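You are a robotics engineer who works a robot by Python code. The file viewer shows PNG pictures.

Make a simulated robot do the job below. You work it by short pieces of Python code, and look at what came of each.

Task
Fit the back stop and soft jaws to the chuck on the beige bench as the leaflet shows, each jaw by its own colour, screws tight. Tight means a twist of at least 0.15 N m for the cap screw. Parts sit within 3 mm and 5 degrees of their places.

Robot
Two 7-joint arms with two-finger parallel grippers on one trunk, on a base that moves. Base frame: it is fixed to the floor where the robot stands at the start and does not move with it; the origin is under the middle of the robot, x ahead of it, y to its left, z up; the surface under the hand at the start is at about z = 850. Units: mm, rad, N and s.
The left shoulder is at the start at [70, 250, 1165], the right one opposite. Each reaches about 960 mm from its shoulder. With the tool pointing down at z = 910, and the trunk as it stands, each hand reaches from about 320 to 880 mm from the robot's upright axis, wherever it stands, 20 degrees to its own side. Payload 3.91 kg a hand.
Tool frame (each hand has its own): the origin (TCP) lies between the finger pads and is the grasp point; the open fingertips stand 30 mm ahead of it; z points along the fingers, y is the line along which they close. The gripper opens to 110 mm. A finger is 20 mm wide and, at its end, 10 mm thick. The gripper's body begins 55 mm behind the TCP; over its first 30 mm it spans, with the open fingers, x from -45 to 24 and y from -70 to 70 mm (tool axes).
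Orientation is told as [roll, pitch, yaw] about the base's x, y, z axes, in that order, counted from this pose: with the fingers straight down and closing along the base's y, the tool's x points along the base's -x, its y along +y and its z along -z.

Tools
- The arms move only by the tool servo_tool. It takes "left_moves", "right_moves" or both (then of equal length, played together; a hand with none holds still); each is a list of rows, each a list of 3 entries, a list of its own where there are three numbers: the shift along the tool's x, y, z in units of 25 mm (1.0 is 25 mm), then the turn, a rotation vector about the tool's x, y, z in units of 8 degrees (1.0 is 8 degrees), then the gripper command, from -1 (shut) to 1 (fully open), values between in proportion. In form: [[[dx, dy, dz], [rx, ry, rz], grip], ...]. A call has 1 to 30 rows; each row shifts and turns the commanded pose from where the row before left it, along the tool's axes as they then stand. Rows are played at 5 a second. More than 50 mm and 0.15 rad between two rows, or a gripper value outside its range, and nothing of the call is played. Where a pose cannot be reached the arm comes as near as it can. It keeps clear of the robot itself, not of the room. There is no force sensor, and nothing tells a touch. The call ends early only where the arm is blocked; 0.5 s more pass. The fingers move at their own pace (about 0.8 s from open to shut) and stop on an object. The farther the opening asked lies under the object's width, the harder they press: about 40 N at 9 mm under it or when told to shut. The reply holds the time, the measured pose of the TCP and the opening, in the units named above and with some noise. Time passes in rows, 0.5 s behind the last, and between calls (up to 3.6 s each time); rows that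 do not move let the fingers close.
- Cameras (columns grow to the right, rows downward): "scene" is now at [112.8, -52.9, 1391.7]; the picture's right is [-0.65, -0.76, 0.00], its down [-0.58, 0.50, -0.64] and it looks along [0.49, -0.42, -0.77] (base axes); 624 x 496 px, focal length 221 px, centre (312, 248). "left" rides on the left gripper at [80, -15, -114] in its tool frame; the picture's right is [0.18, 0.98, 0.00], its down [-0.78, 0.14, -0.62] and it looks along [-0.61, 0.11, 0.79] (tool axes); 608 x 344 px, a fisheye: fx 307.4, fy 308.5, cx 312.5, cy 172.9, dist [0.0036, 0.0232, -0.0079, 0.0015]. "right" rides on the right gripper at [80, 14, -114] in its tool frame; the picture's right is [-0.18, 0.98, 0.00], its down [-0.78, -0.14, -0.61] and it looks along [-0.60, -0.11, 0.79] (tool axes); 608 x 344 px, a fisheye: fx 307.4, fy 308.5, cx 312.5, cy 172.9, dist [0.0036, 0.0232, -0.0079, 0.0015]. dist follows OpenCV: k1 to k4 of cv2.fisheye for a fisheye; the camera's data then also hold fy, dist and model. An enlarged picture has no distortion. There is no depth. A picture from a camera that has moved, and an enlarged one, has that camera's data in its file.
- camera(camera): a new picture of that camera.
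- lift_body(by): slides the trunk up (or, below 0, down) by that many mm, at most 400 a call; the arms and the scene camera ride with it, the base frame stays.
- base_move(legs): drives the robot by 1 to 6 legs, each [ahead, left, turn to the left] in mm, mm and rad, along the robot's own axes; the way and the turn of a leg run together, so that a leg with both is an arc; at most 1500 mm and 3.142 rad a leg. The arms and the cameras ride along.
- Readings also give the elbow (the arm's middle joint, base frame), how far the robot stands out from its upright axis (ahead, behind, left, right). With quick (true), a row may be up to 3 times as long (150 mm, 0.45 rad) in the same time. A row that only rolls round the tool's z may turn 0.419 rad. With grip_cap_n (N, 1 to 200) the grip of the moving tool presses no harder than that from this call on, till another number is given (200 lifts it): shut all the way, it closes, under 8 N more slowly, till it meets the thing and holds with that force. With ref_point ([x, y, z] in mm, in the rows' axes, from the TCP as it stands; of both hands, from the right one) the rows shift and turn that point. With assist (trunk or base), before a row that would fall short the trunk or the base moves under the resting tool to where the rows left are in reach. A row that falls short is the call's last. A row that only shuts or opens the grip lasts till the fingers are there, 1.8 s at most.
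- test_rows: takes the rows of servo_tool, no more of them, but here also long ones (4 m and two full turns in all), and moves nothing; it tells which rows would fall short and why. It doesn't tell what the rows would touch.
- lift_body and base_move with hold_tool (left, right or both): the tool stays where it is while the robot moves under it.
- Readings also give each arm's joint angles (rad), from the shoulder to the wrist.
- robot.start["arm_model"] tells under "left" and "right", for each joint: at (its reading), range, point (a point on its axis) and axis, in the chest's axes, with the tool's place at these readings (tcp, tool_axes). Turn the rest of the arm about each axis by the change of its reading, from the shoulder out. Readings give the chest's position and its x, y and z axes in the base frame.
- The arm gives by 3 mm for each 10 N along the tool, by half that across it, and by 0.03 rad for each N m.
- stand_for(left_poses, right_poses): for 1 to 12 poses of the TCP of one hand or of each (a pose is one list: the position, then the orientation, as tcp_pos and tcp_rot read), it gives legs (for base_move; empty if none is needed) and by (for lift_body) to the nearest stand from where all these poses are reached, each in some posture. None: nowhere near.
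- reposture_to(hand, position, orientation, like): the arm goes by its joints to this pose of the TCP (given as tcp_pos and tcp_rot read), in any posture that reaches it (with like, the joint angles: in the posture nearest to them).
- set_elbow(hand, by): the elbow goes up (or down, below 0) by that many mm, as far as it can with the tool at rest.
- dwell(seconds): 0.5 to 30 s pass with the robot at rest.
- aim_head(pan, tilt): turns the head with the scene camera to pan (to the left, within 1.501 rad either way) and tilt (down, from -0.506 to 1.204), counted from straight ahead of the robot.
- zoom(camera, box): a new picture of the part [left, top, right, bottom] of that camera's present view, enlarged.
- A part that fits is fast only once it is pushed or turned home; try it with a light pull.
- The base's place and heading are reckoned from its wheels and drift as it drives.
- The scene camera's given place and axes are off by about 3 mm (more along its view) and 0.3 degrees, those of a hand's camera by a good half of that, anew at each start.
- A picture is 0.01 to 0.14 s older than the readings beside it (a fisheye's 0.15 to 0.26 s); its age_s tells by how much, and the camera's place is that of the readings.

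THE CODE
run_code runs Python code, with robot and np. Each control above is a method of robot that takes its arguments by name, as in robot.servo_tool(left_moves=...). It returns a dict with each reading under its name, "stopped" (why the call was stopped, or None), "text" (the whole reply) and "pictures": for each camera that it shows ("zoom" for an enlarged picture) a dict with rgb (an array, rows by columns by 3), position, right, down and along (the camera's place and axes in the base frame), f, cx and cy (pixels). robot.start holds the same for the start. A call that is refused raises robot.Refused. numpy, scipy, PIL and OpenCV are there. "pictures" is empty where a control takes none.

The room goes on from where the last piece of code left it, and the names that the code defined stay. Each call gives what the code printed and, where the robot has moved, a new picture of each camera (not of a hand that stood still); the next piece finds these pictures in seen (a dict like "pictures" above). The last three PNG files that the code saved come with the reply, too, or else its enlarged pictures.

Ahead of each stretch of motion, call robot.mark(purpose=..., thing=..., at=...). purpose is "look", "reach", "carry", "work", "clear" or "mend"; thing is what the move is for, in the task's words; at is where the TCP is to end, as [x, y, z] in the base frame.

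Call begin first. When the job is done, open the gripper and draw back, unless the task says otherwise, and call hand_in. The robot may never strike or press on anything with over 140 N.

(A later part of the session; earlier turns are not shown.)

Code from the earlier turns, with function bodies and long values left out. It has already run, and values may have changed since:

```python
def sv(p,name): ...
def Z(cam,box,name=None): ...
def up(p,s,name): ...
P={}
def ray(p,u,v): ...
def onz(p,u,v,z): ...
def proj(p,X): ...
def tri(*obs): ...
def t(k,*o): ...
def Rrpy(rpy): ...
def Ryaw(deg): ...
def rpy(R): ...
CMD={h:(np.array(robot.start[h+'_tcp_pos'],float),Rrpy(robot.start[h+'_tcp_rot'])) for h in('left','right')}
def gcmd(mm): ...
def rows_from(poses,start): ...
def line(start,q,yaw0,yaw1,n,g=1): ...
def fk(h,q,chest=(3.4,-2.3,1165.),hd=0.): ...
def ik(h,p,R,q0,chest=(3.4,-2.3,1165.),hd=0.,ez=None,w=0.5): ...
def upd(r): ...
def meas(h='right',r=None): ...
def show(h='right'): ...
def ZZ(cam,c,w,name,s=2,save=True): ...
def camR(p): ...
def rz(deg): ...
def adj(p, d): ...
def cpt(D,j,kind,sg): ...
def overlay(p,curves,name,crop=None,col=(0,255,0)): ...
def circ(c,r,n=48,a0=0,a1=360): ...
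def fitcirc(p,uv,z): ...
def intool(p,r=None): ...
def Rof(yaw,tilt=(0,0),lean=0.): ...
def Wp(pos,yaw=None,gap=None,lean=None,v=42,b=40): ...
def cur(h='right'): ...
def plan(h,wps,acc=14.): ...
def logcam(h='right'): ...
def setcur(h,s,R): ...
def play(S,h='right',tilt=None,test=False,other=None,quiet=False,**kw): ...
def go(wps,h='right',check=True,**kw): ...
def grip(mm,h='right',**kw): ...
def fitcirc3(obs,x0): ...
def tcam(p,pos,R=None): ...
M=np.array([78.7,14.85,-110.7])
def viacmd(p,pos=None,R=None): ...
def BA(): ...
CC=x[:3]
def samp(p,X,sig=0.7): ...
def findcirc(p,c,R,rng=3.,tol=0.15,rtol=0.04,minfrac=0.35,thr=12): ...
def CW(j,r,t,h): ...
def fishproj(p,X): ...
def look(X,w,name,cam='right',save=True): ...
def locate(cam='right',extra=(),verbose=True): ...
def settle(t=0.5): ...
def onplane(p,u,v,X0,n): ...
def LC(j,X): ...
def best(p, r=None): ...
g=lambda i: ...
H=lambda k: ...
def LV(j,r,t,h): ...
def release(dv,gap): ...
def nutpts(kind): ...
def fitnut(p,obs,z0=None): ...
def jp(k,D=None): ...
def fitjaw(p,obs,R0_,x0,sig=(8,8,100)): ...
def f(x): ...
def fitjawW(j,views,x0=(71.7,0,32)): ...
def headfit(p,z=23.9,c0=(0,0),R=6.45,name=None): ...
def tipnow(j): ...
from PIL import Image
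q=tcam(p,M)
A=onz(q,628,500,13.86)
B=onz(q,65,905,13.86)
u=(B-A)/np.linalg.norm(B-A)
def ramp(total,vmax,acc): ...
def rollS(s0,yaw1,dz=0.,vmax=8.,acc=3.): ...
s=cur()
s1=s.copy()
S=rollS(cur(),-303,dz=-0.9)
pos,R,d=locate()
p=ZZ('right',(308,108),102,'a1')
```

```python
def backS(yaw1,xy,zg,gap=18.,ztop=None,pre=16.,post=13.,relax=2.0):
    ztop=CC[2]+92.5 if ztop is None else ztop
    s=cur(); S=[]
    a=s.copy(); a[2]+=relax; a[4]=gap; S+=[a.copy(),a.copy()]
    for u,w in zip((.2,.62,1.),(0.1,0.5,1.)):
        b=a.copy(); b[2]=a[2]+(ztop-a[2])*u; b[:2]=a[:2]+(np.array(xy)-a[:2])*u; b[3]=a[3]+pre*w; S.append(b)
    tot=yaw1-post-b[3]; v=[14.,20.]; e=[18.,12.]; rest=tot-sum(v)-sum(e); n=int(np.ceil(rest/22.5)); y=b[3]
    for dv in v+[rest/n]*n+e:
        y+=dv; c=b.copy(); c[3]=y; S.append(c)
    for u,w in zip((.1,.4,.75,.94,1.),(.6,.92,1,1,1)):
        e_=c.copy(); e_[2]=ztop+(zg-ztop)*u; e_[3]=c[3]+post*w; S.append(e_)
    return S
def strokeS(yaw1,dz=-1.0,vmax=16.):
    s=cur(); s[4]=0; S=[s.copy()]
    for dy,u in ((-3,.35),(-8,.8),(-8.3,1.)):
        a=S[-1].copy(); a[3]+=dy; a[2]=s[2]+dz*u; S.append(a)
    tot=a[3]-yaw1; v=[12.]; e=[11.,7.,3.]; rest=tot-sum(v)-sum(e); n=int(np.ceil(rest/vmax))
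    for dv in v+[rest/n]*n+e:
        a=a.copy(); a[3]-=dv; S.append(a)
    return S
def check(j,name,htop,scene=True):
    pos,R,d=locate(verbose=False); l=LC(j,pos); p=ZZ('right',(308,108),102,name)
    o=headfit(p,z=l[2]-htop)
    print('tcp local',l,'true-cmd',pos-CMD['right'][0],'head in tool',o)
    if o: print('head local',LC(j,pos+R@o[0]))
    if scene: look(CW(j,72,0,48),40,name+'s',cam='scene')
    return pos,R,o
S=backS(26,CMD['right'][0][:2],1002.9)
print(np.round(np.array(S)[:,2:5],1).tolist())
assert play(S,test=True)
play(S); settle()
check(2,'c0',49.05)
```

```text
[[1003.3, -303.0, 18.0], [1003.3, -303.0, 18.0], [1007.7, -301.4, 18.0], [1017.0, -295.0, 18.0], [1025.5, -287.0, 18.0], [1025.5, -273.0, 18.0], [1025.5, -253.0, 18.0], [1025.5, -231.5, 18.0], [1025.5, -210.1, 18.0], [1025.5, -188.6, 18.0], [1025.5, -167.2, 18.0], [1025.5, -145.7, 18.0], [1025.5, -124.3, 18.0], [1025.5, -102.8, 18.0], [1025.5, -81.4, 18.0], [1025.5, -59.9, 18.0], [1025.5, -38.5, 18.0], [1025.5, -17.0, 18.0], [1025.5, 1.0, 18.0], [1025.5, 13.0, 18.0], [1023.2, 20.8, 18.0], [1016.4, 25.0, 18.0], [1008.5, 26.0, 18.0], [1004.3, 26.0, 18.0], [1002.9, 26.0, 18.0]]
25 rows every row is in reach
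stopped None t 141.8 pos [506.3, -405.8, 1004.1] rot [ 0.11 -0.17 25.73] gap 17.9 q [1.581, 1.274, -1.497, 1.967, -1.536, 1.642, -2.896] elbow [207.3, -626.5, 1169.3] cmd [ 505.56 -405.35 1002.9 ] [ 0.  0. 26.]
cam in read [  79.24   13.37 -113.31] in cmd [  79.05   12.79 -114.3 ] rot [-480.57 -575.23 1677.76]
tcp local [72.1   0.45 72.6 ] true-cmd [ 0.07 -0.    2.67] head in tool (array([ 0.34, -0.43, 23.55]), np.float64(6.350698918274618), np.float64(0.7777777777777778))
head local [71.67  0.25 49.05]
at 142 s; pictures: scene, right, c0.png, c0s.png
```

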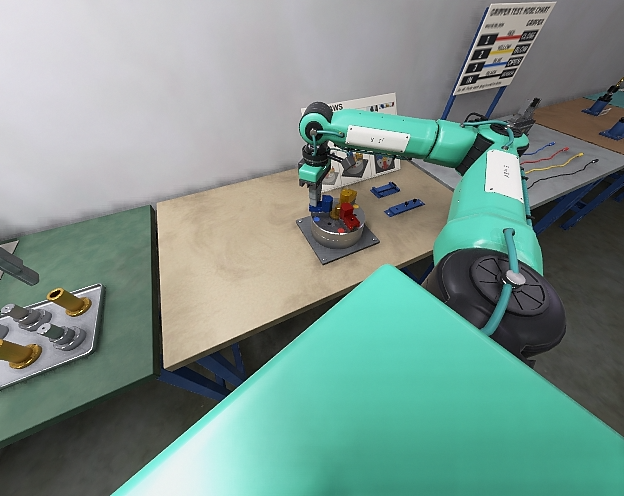

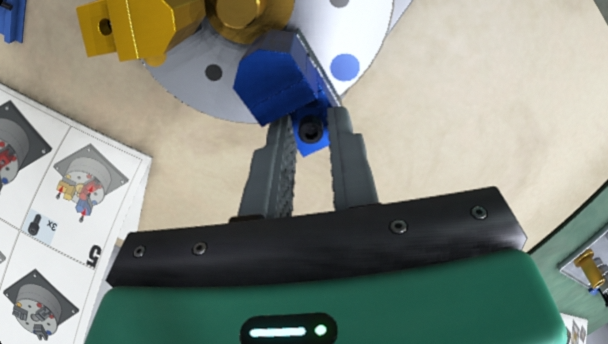

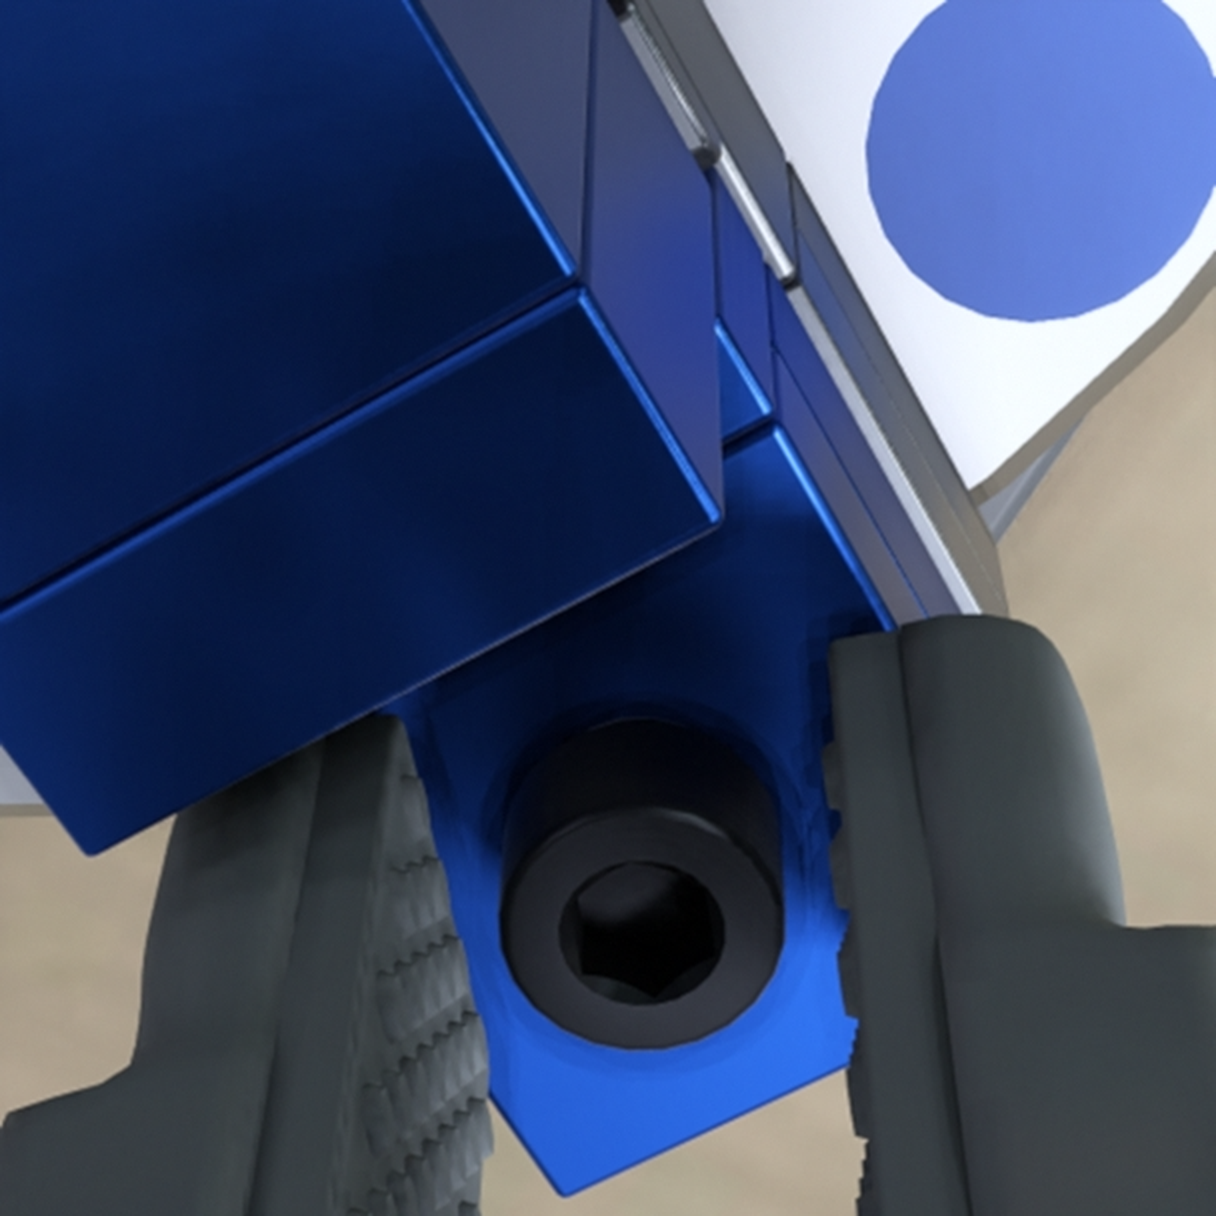

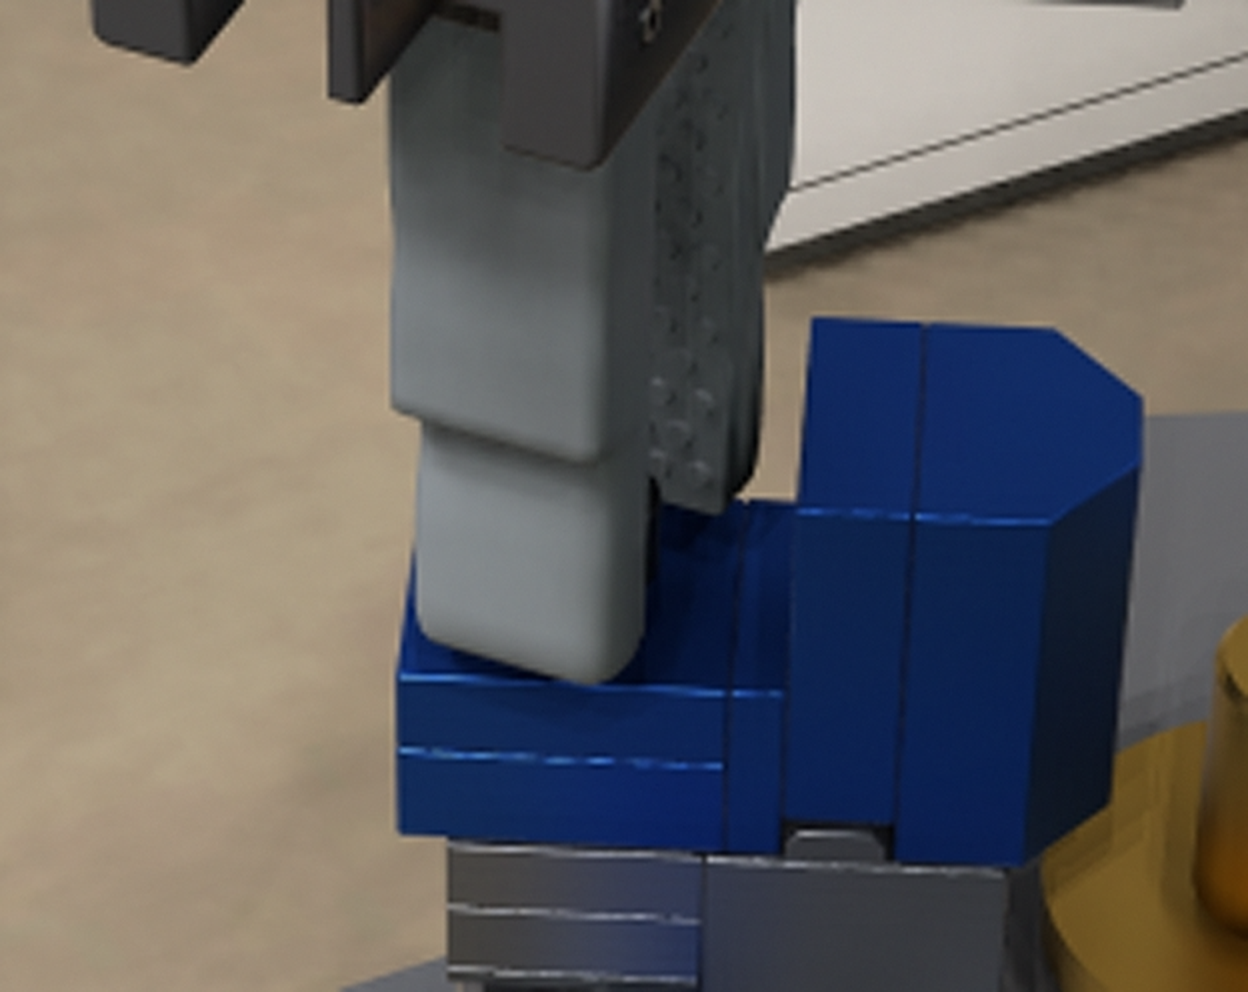

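```python
S=strokeS(-305,dz=-1.2)
assert play(S,test=True)
play(S); settle()
check(2,'c1',47.9)
```

```text
26 rows every row is in reach
stopped None t 148.1 pos [505.9, -405.1, 1002.5] rot [ 0.06  0.   54.89] gap 11.3 q [1.602, 1.274, -1.525, 1.969, -1.536, 1.634, 2.88] elbow [207.4, -629.5, 1170.4] cmd [ 505.56 -405.35 1001.7 ] [ 0.  0. 55.]
cam in read [  80.27   14.82 -113.69] in cmd [  79.84   14.73 -114.5 ] rot [-481.01 -576.53 1678.36]
tcp local [72.34  0.24 71.45] true-cmd [0.39 0.02 2.71] head in tool (array([ 0.35, -0.23, 23.55]), np.float64(6.3054800530141835), np.float64(0.43333333333333335))
head local [71.98 -0.   47.9 ]
at 149 s; pictures: scene, right, c1.png, c1s.png
```

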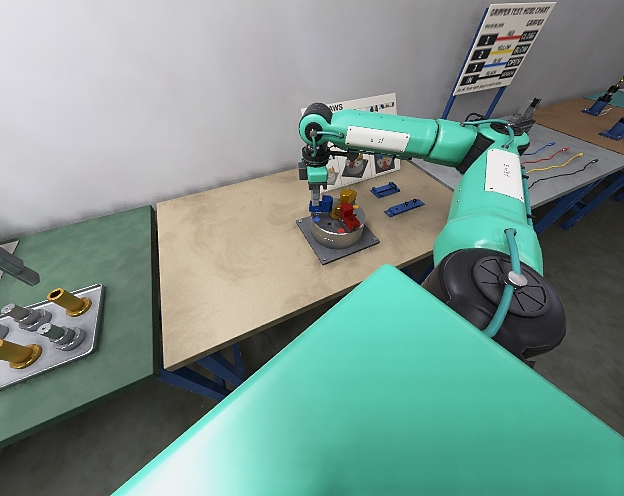

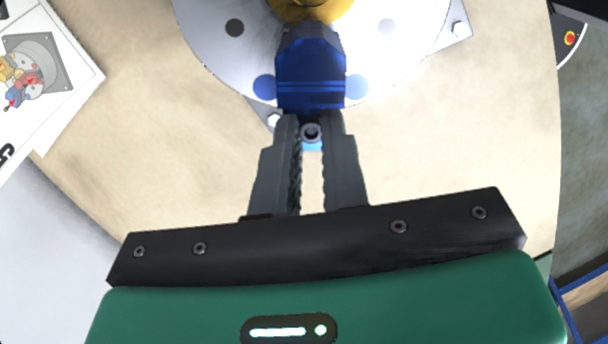

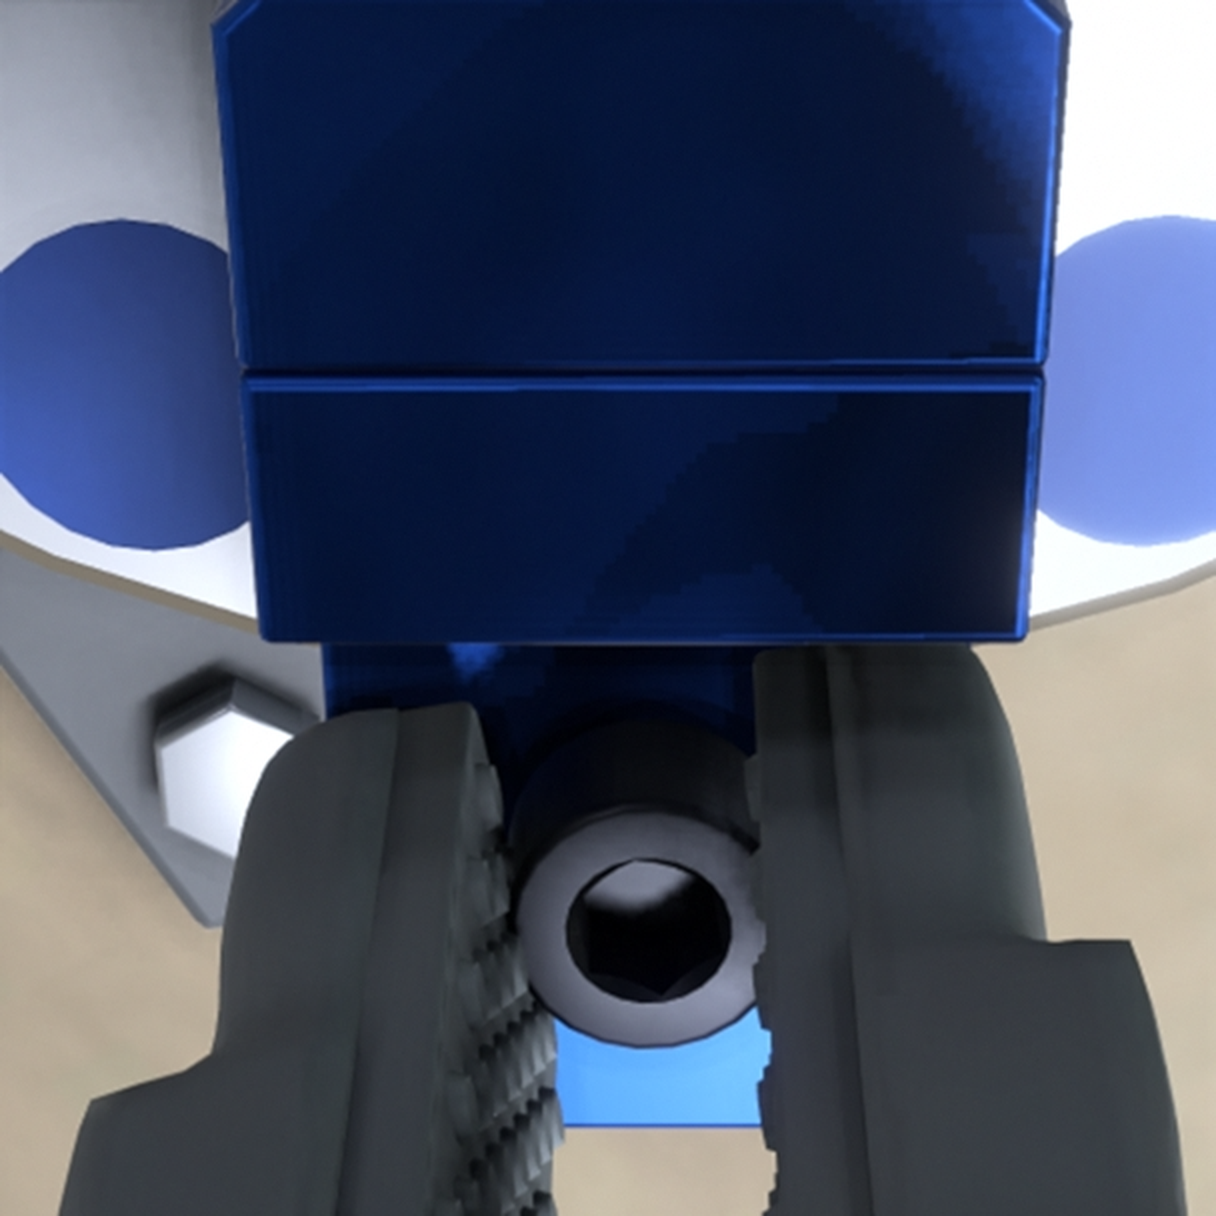

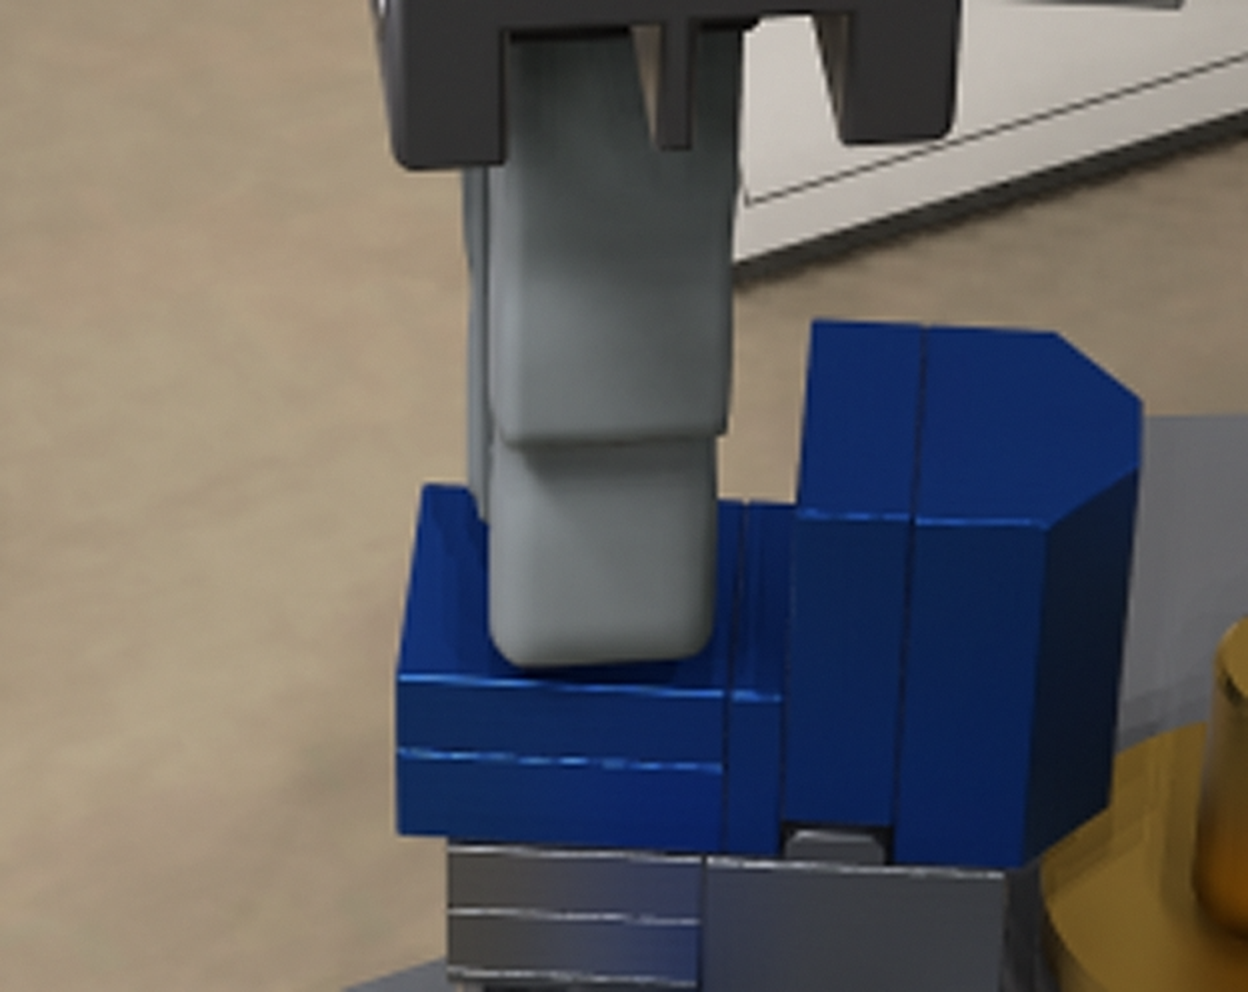

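```python
S=backS(26,CMD['right'][0][:2],1001.0,relax=1.0)
assert play(S,test=True)
play(S); settle()
pos,R,o=check(2,'c2',47.9,scene=False)
if o and np.hypot(*o[0][:2])<0.9:
    S=strokeS(-305,dz=-1.2)
    assert play(S,test=True)
    play(S); settle()
    check(2,'c3',46.75)
```

```text
25 rows every row is in reach
stopped None t 153.8 pos [505.5, -405.0, 1002.2] rot [ 0.11  0.06 25.78] gap 18.4 q [1.583, 1.272, -1.504, 1.967, -1.538, 1.641, -2.896] elbow [203.3, -626.0, 1167.2] cmd [ 505.56 -405.35 1001.  ] [ 0.  0. 26.]
cam in read [  79.54   13.05 -113.59] in cmd [  79.28   13.46 -114.9 ] rot [-481.52 -576.4  1678.54]
tcp local [72.15  0.7  71.29] true-cmd [-0.07  0.21  3.26] head in tool (array([ 0.04, -0.7 , 23.39]), np.float64(6.358490651527672), np.float64(0.8))
head local [71.85  0.15 47.9 ]
26 rows every row is in reach
stopped None t 160.1 pos [506.7, -405.3, 1002.6] rot [-0.29  0.06 54.89] gap 12.0 q [1.59, 1.274, -1.513, 1.974, -1.545, 1.635, 2.885] elbow [207.9, -624.8, 1169.0] cmd [ 505.56 -405.35  999.8 ] [ 0.  0. 55.]
cam in read [  79.51   15.86 -112.8 ] in cmd [  78.67   15.67 -115.6 ] rot [-482.71 -575.44 1680.07]
tcp local [72.68  0.84 70.26] true-cmd [0.21 0.68 3.42] head in tool (array([-0.29, -0.04, 23.51]), np.float64(6.196792884122485), np.float64(0.4888888888888889))
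head local [72.9   0.79 46.75]
at 161 s; pictures: scene, c2.png, c3.png, c3s.png
```

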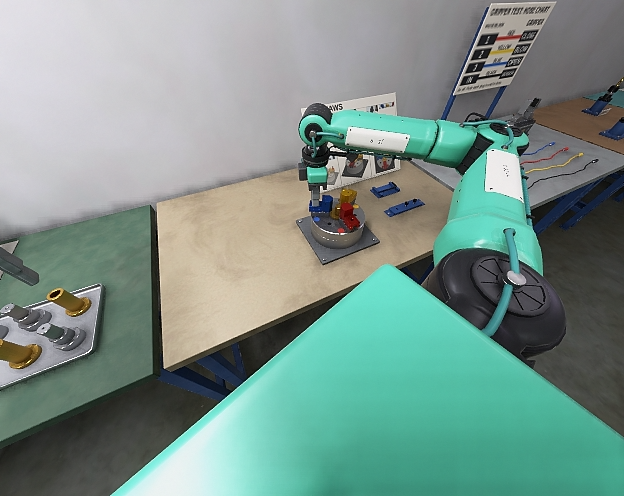

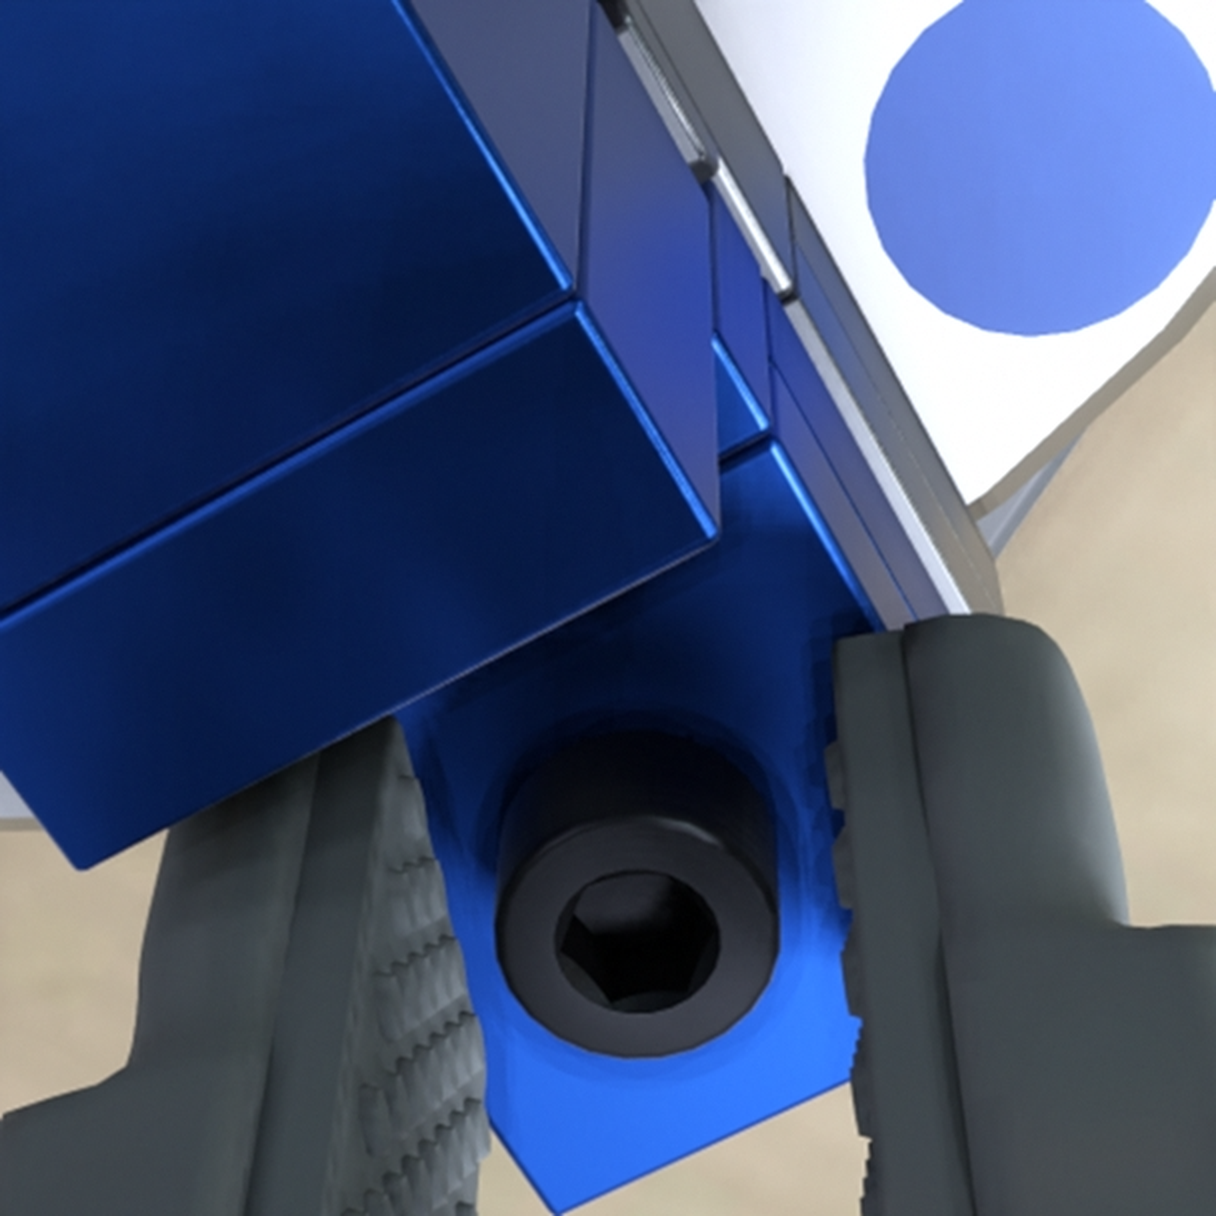

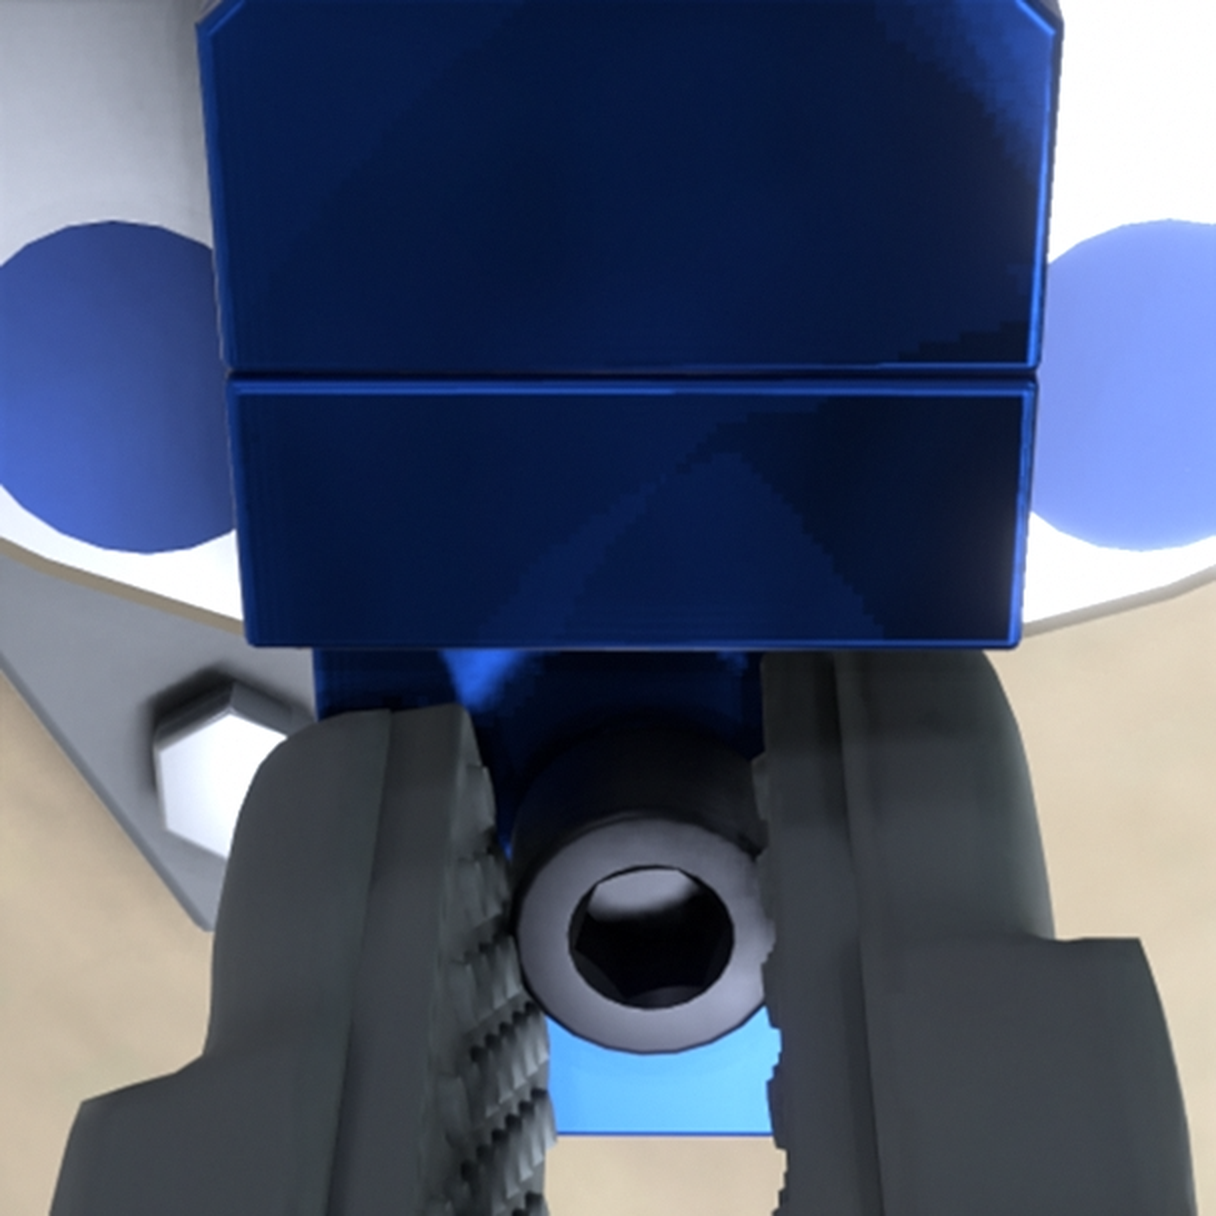

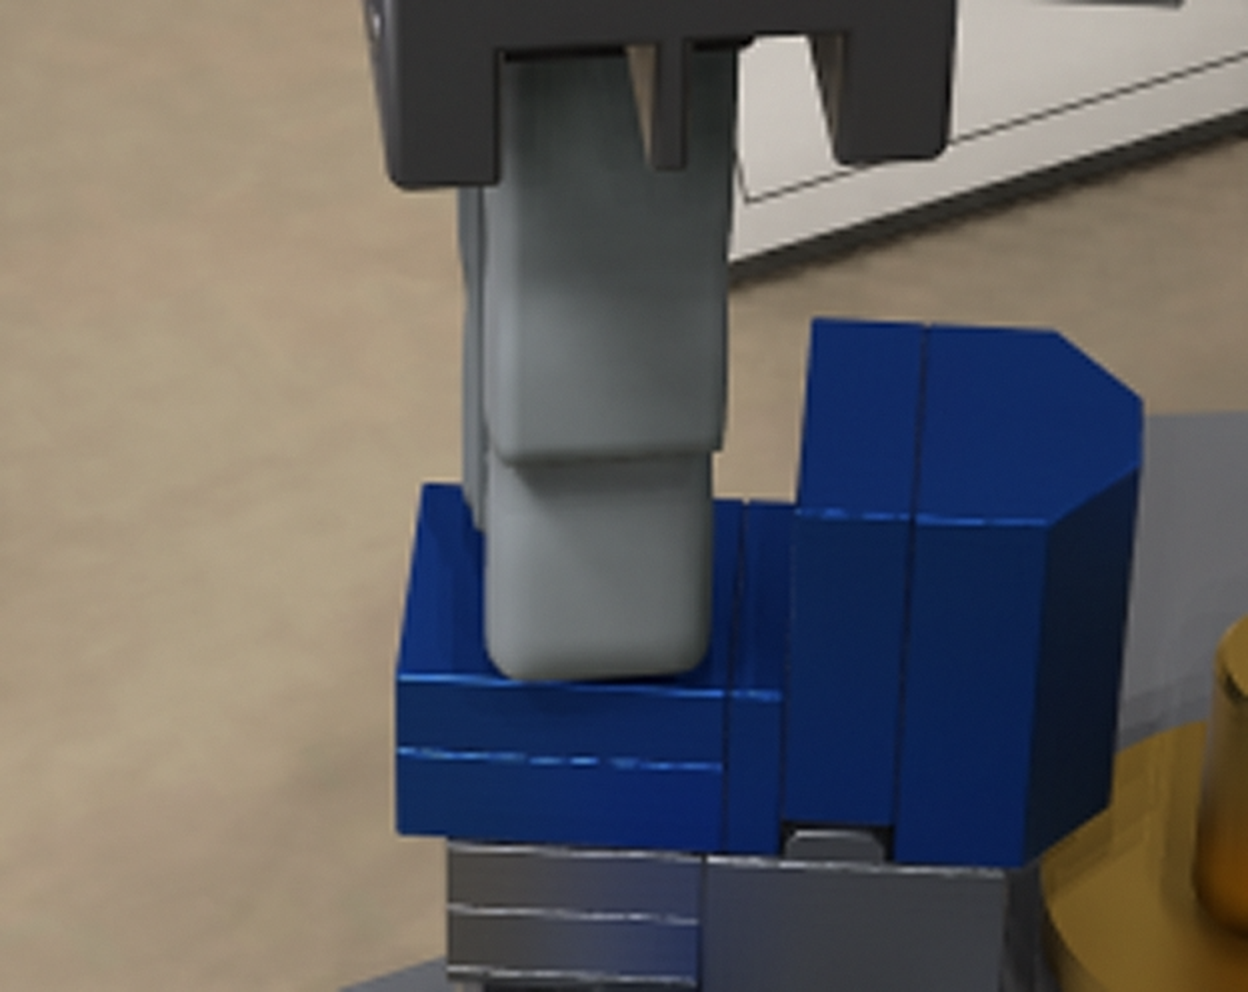

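```python
def rect(p,z=23.5,c=(0,0),w=8.,n=400):
    q=tcam(p,M); g=np.linspace(-w,w,n); Y,X=np.meshgrid(g,-g)
    I=np.nan_to_num(samp(q,np.stack([X+c[0],Y+c[1],0*X+z],-1),sig=0.5)).mean(-1)
    m=np.hypot(X,Y)<5.5; hi=np.percentile(I[m],60)
    return (np.clip(I/(hi*1.2),0,1)**0.6*255).astype(np.uint8)
def strip(names,out='hex.png',z=23.5):
    ims=[]
    for nm in names:
        o=headfit(P[nm],z=z); ims.append(rect(P[nm],z,o[0][:2] if o else (0,0)))
    Image.fromarray(np.hstack(ims)).save(out)
S=backS(26,CMD['right'][0][:2],1000.3,relax=1.3)
assert play(S,test=True)
play(S); settle()
pos,R,o=check(2,'c4',46.75,scene=False)
if o and np.hypot(*o[0][:2])<0.9:
    S=strokeS(-305,dz=-0.9)
    assert play(S,test=True)
    play(S); settle()
    check(2,'c5',45.6)
    strip(['c2','c3','c4','c5'])
```

```text
25 rows every row is in reach
stopped None t 165.8 pos [506.1, -405.3, 1003.2] rot [ 0.    0.11 26.01] gap 18.1 q [1.557, 1.271, -1.473, 1.967, -1.543, 1.651, -2.899] elbow [206.7, -623.1, 1162.9] cmd [ 505.56 -405.35 1000.3 ] [ 0.  0. 26.]
cam in read [  79.37   12.25 -112.34] in cmd [  78.64   12.04 -115.4 ] rot [-482.35 -577.32 1676.74]
tcp local [72.52  0.41 71.18] true-cmd [0.39 0.27 3.84] head in tool (array([ 0.06, -0.06, 24.43]), np.float64(6.370176443881458), np.float64(0.8111111111111111))
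head local [72.4   0.45 46.75]
26 rows every row is in reach
stopped None t 172.1 pos [505.9, -405.1, 1001.9] rot [-0.06  0.11 55.06] gap 11.2 q [1.529, 1.271, -1.45, 1.97, -1.555, 1.649, 2.882] elbow [206.7, -623.1, 1162.9] cmd [ 505.56 -405.35  999.4 ] [ 0.  0. 55.]
cam in read [  79.56   13.75 -112.85] in cmd [  78.96   13.64 -115.5 ] rot [-482.42 -578.62 1678.96]
tcp local [72.78  0.74 70.26] true-cmd [0.34 0.68 3.82] head in tool (array([-0.59, -0.14, 24.66]), np.float64(6.202005021495882), np.float64(0.43333333333333335))
head local [73.31  0.72 45.6 ]
at 173 s; pictures: scene, c5.png, c5s.png, hex.png
```

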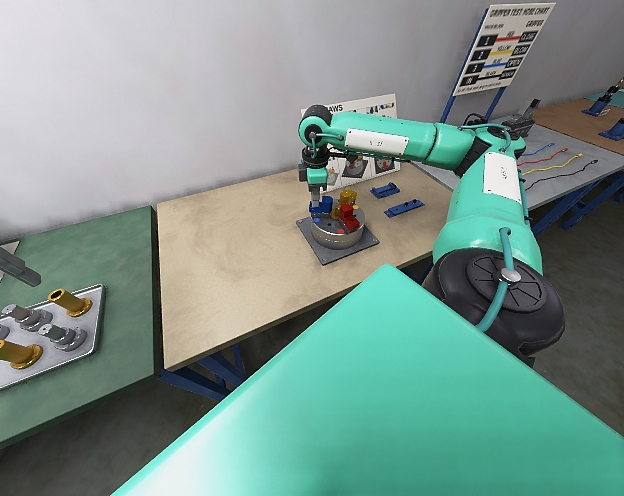

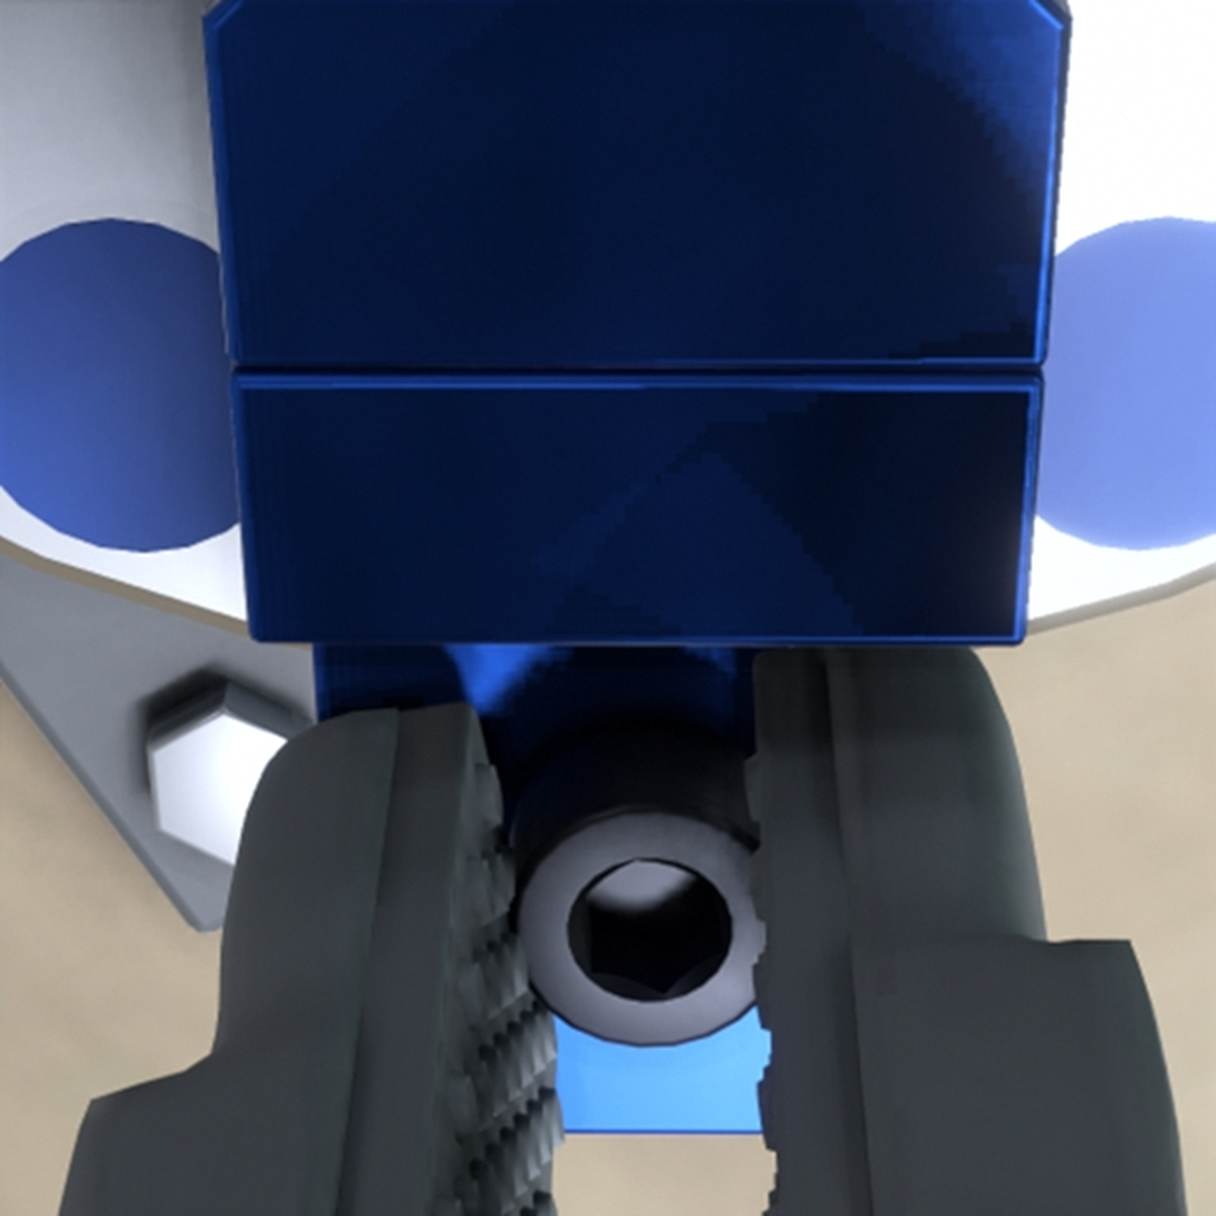

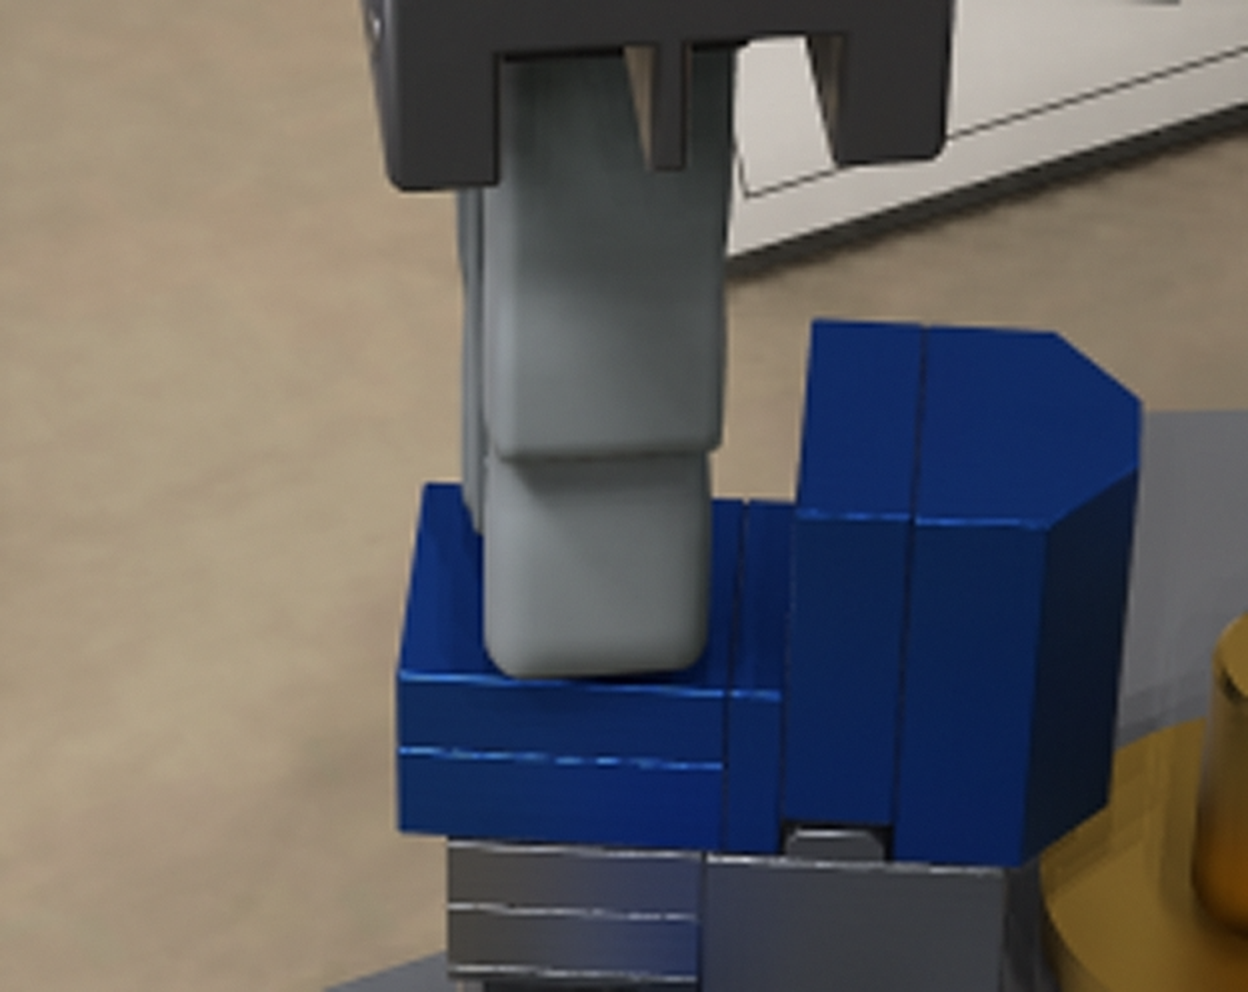

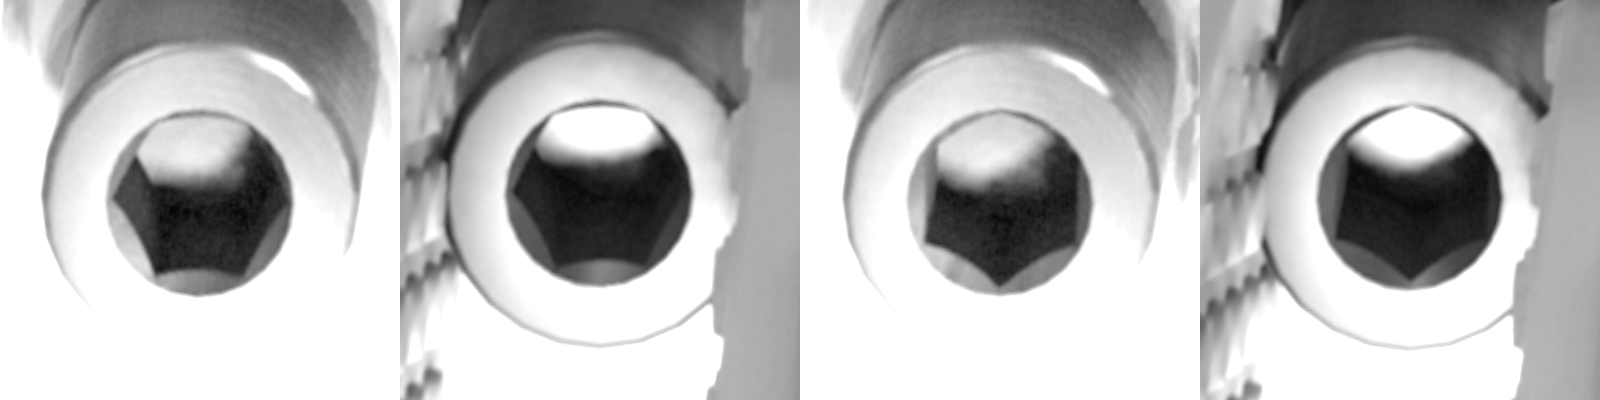

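```python
S=backS(26,CMD['right'][0][:2],998.9,relax=1.0)
assert play(S,test=True)
play(S); settle()
pos,R,o=check(2,'c6',45.7,scene=False)
if o and np.hypot(*o[0][:2])<0.9 and LC(2,pos)[2]>68.7:
    S=strokeS(-114,dz=-0.3,vmax=14)
    assert play(S,test=True)
    play(S); settle()
    check(2,'c7',45.4)
    strip(['c4','c5','c6','c7'],z=24.4)
```

```text
25 rows every row is in reach
stopped None t 177.9 pos [505.8, -405.5, 1001.9] rot [ 0.06  0.   25.95] gap 18.2 q [1.531, 1.272, -1.442, 1.967, -1.546, 1.656, -2.901] elbow [208.8, -625.7, 1159.8] cmd [ 505.56 -405.35  998.9 ] [ 0.  0. 26.]
cam in read [  79.07   12.24 -112.09] in cmd [  78.91   11.95 -115.1 ] rot [-485.76 -575.76 1677.6 ]
tcp local [72.13  0.59 70.3 ] true-cmd [-0.01  0.12  4.36] head in tool (array([-0.53, -0.06, 24.6 ]), np.float64(6.377954892001757), np.float64(0.7888888888888889))
head local [72.66  0.46 45.7 ]
15 rows every row is in reach
stopped None t 182.0 pos [507.7, -405.2, 1000.8] rot [   0.06   -0.06 -114.02] gap 12.1 q [1.501, 1.269, -1.414, 1.967, -1.559, 1.66, -0.456] elbow [210.0, -628.0, 1159.4] cmd [ 505.56 -405.35  998.6 ] [   0.    0. -114.]
cam in read [  79.48   14.13 -113.47] in cmd [  80.6    15.94 -115.6 ] rot [-480.81 -577.59 1679.69]
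tcp local [73.14  0.22 69.98] true-cmd [0.97 0.57 4.34] head in tool (array([-0.52, -0.15, 24.58]), np.float64(6.250666858587286), np.float64(0.4777777777777778))
head local [72.63  0.13 45.4 ]
at 182 s; pictures: scene, right, c7.png, c7s.png, hex.png
```

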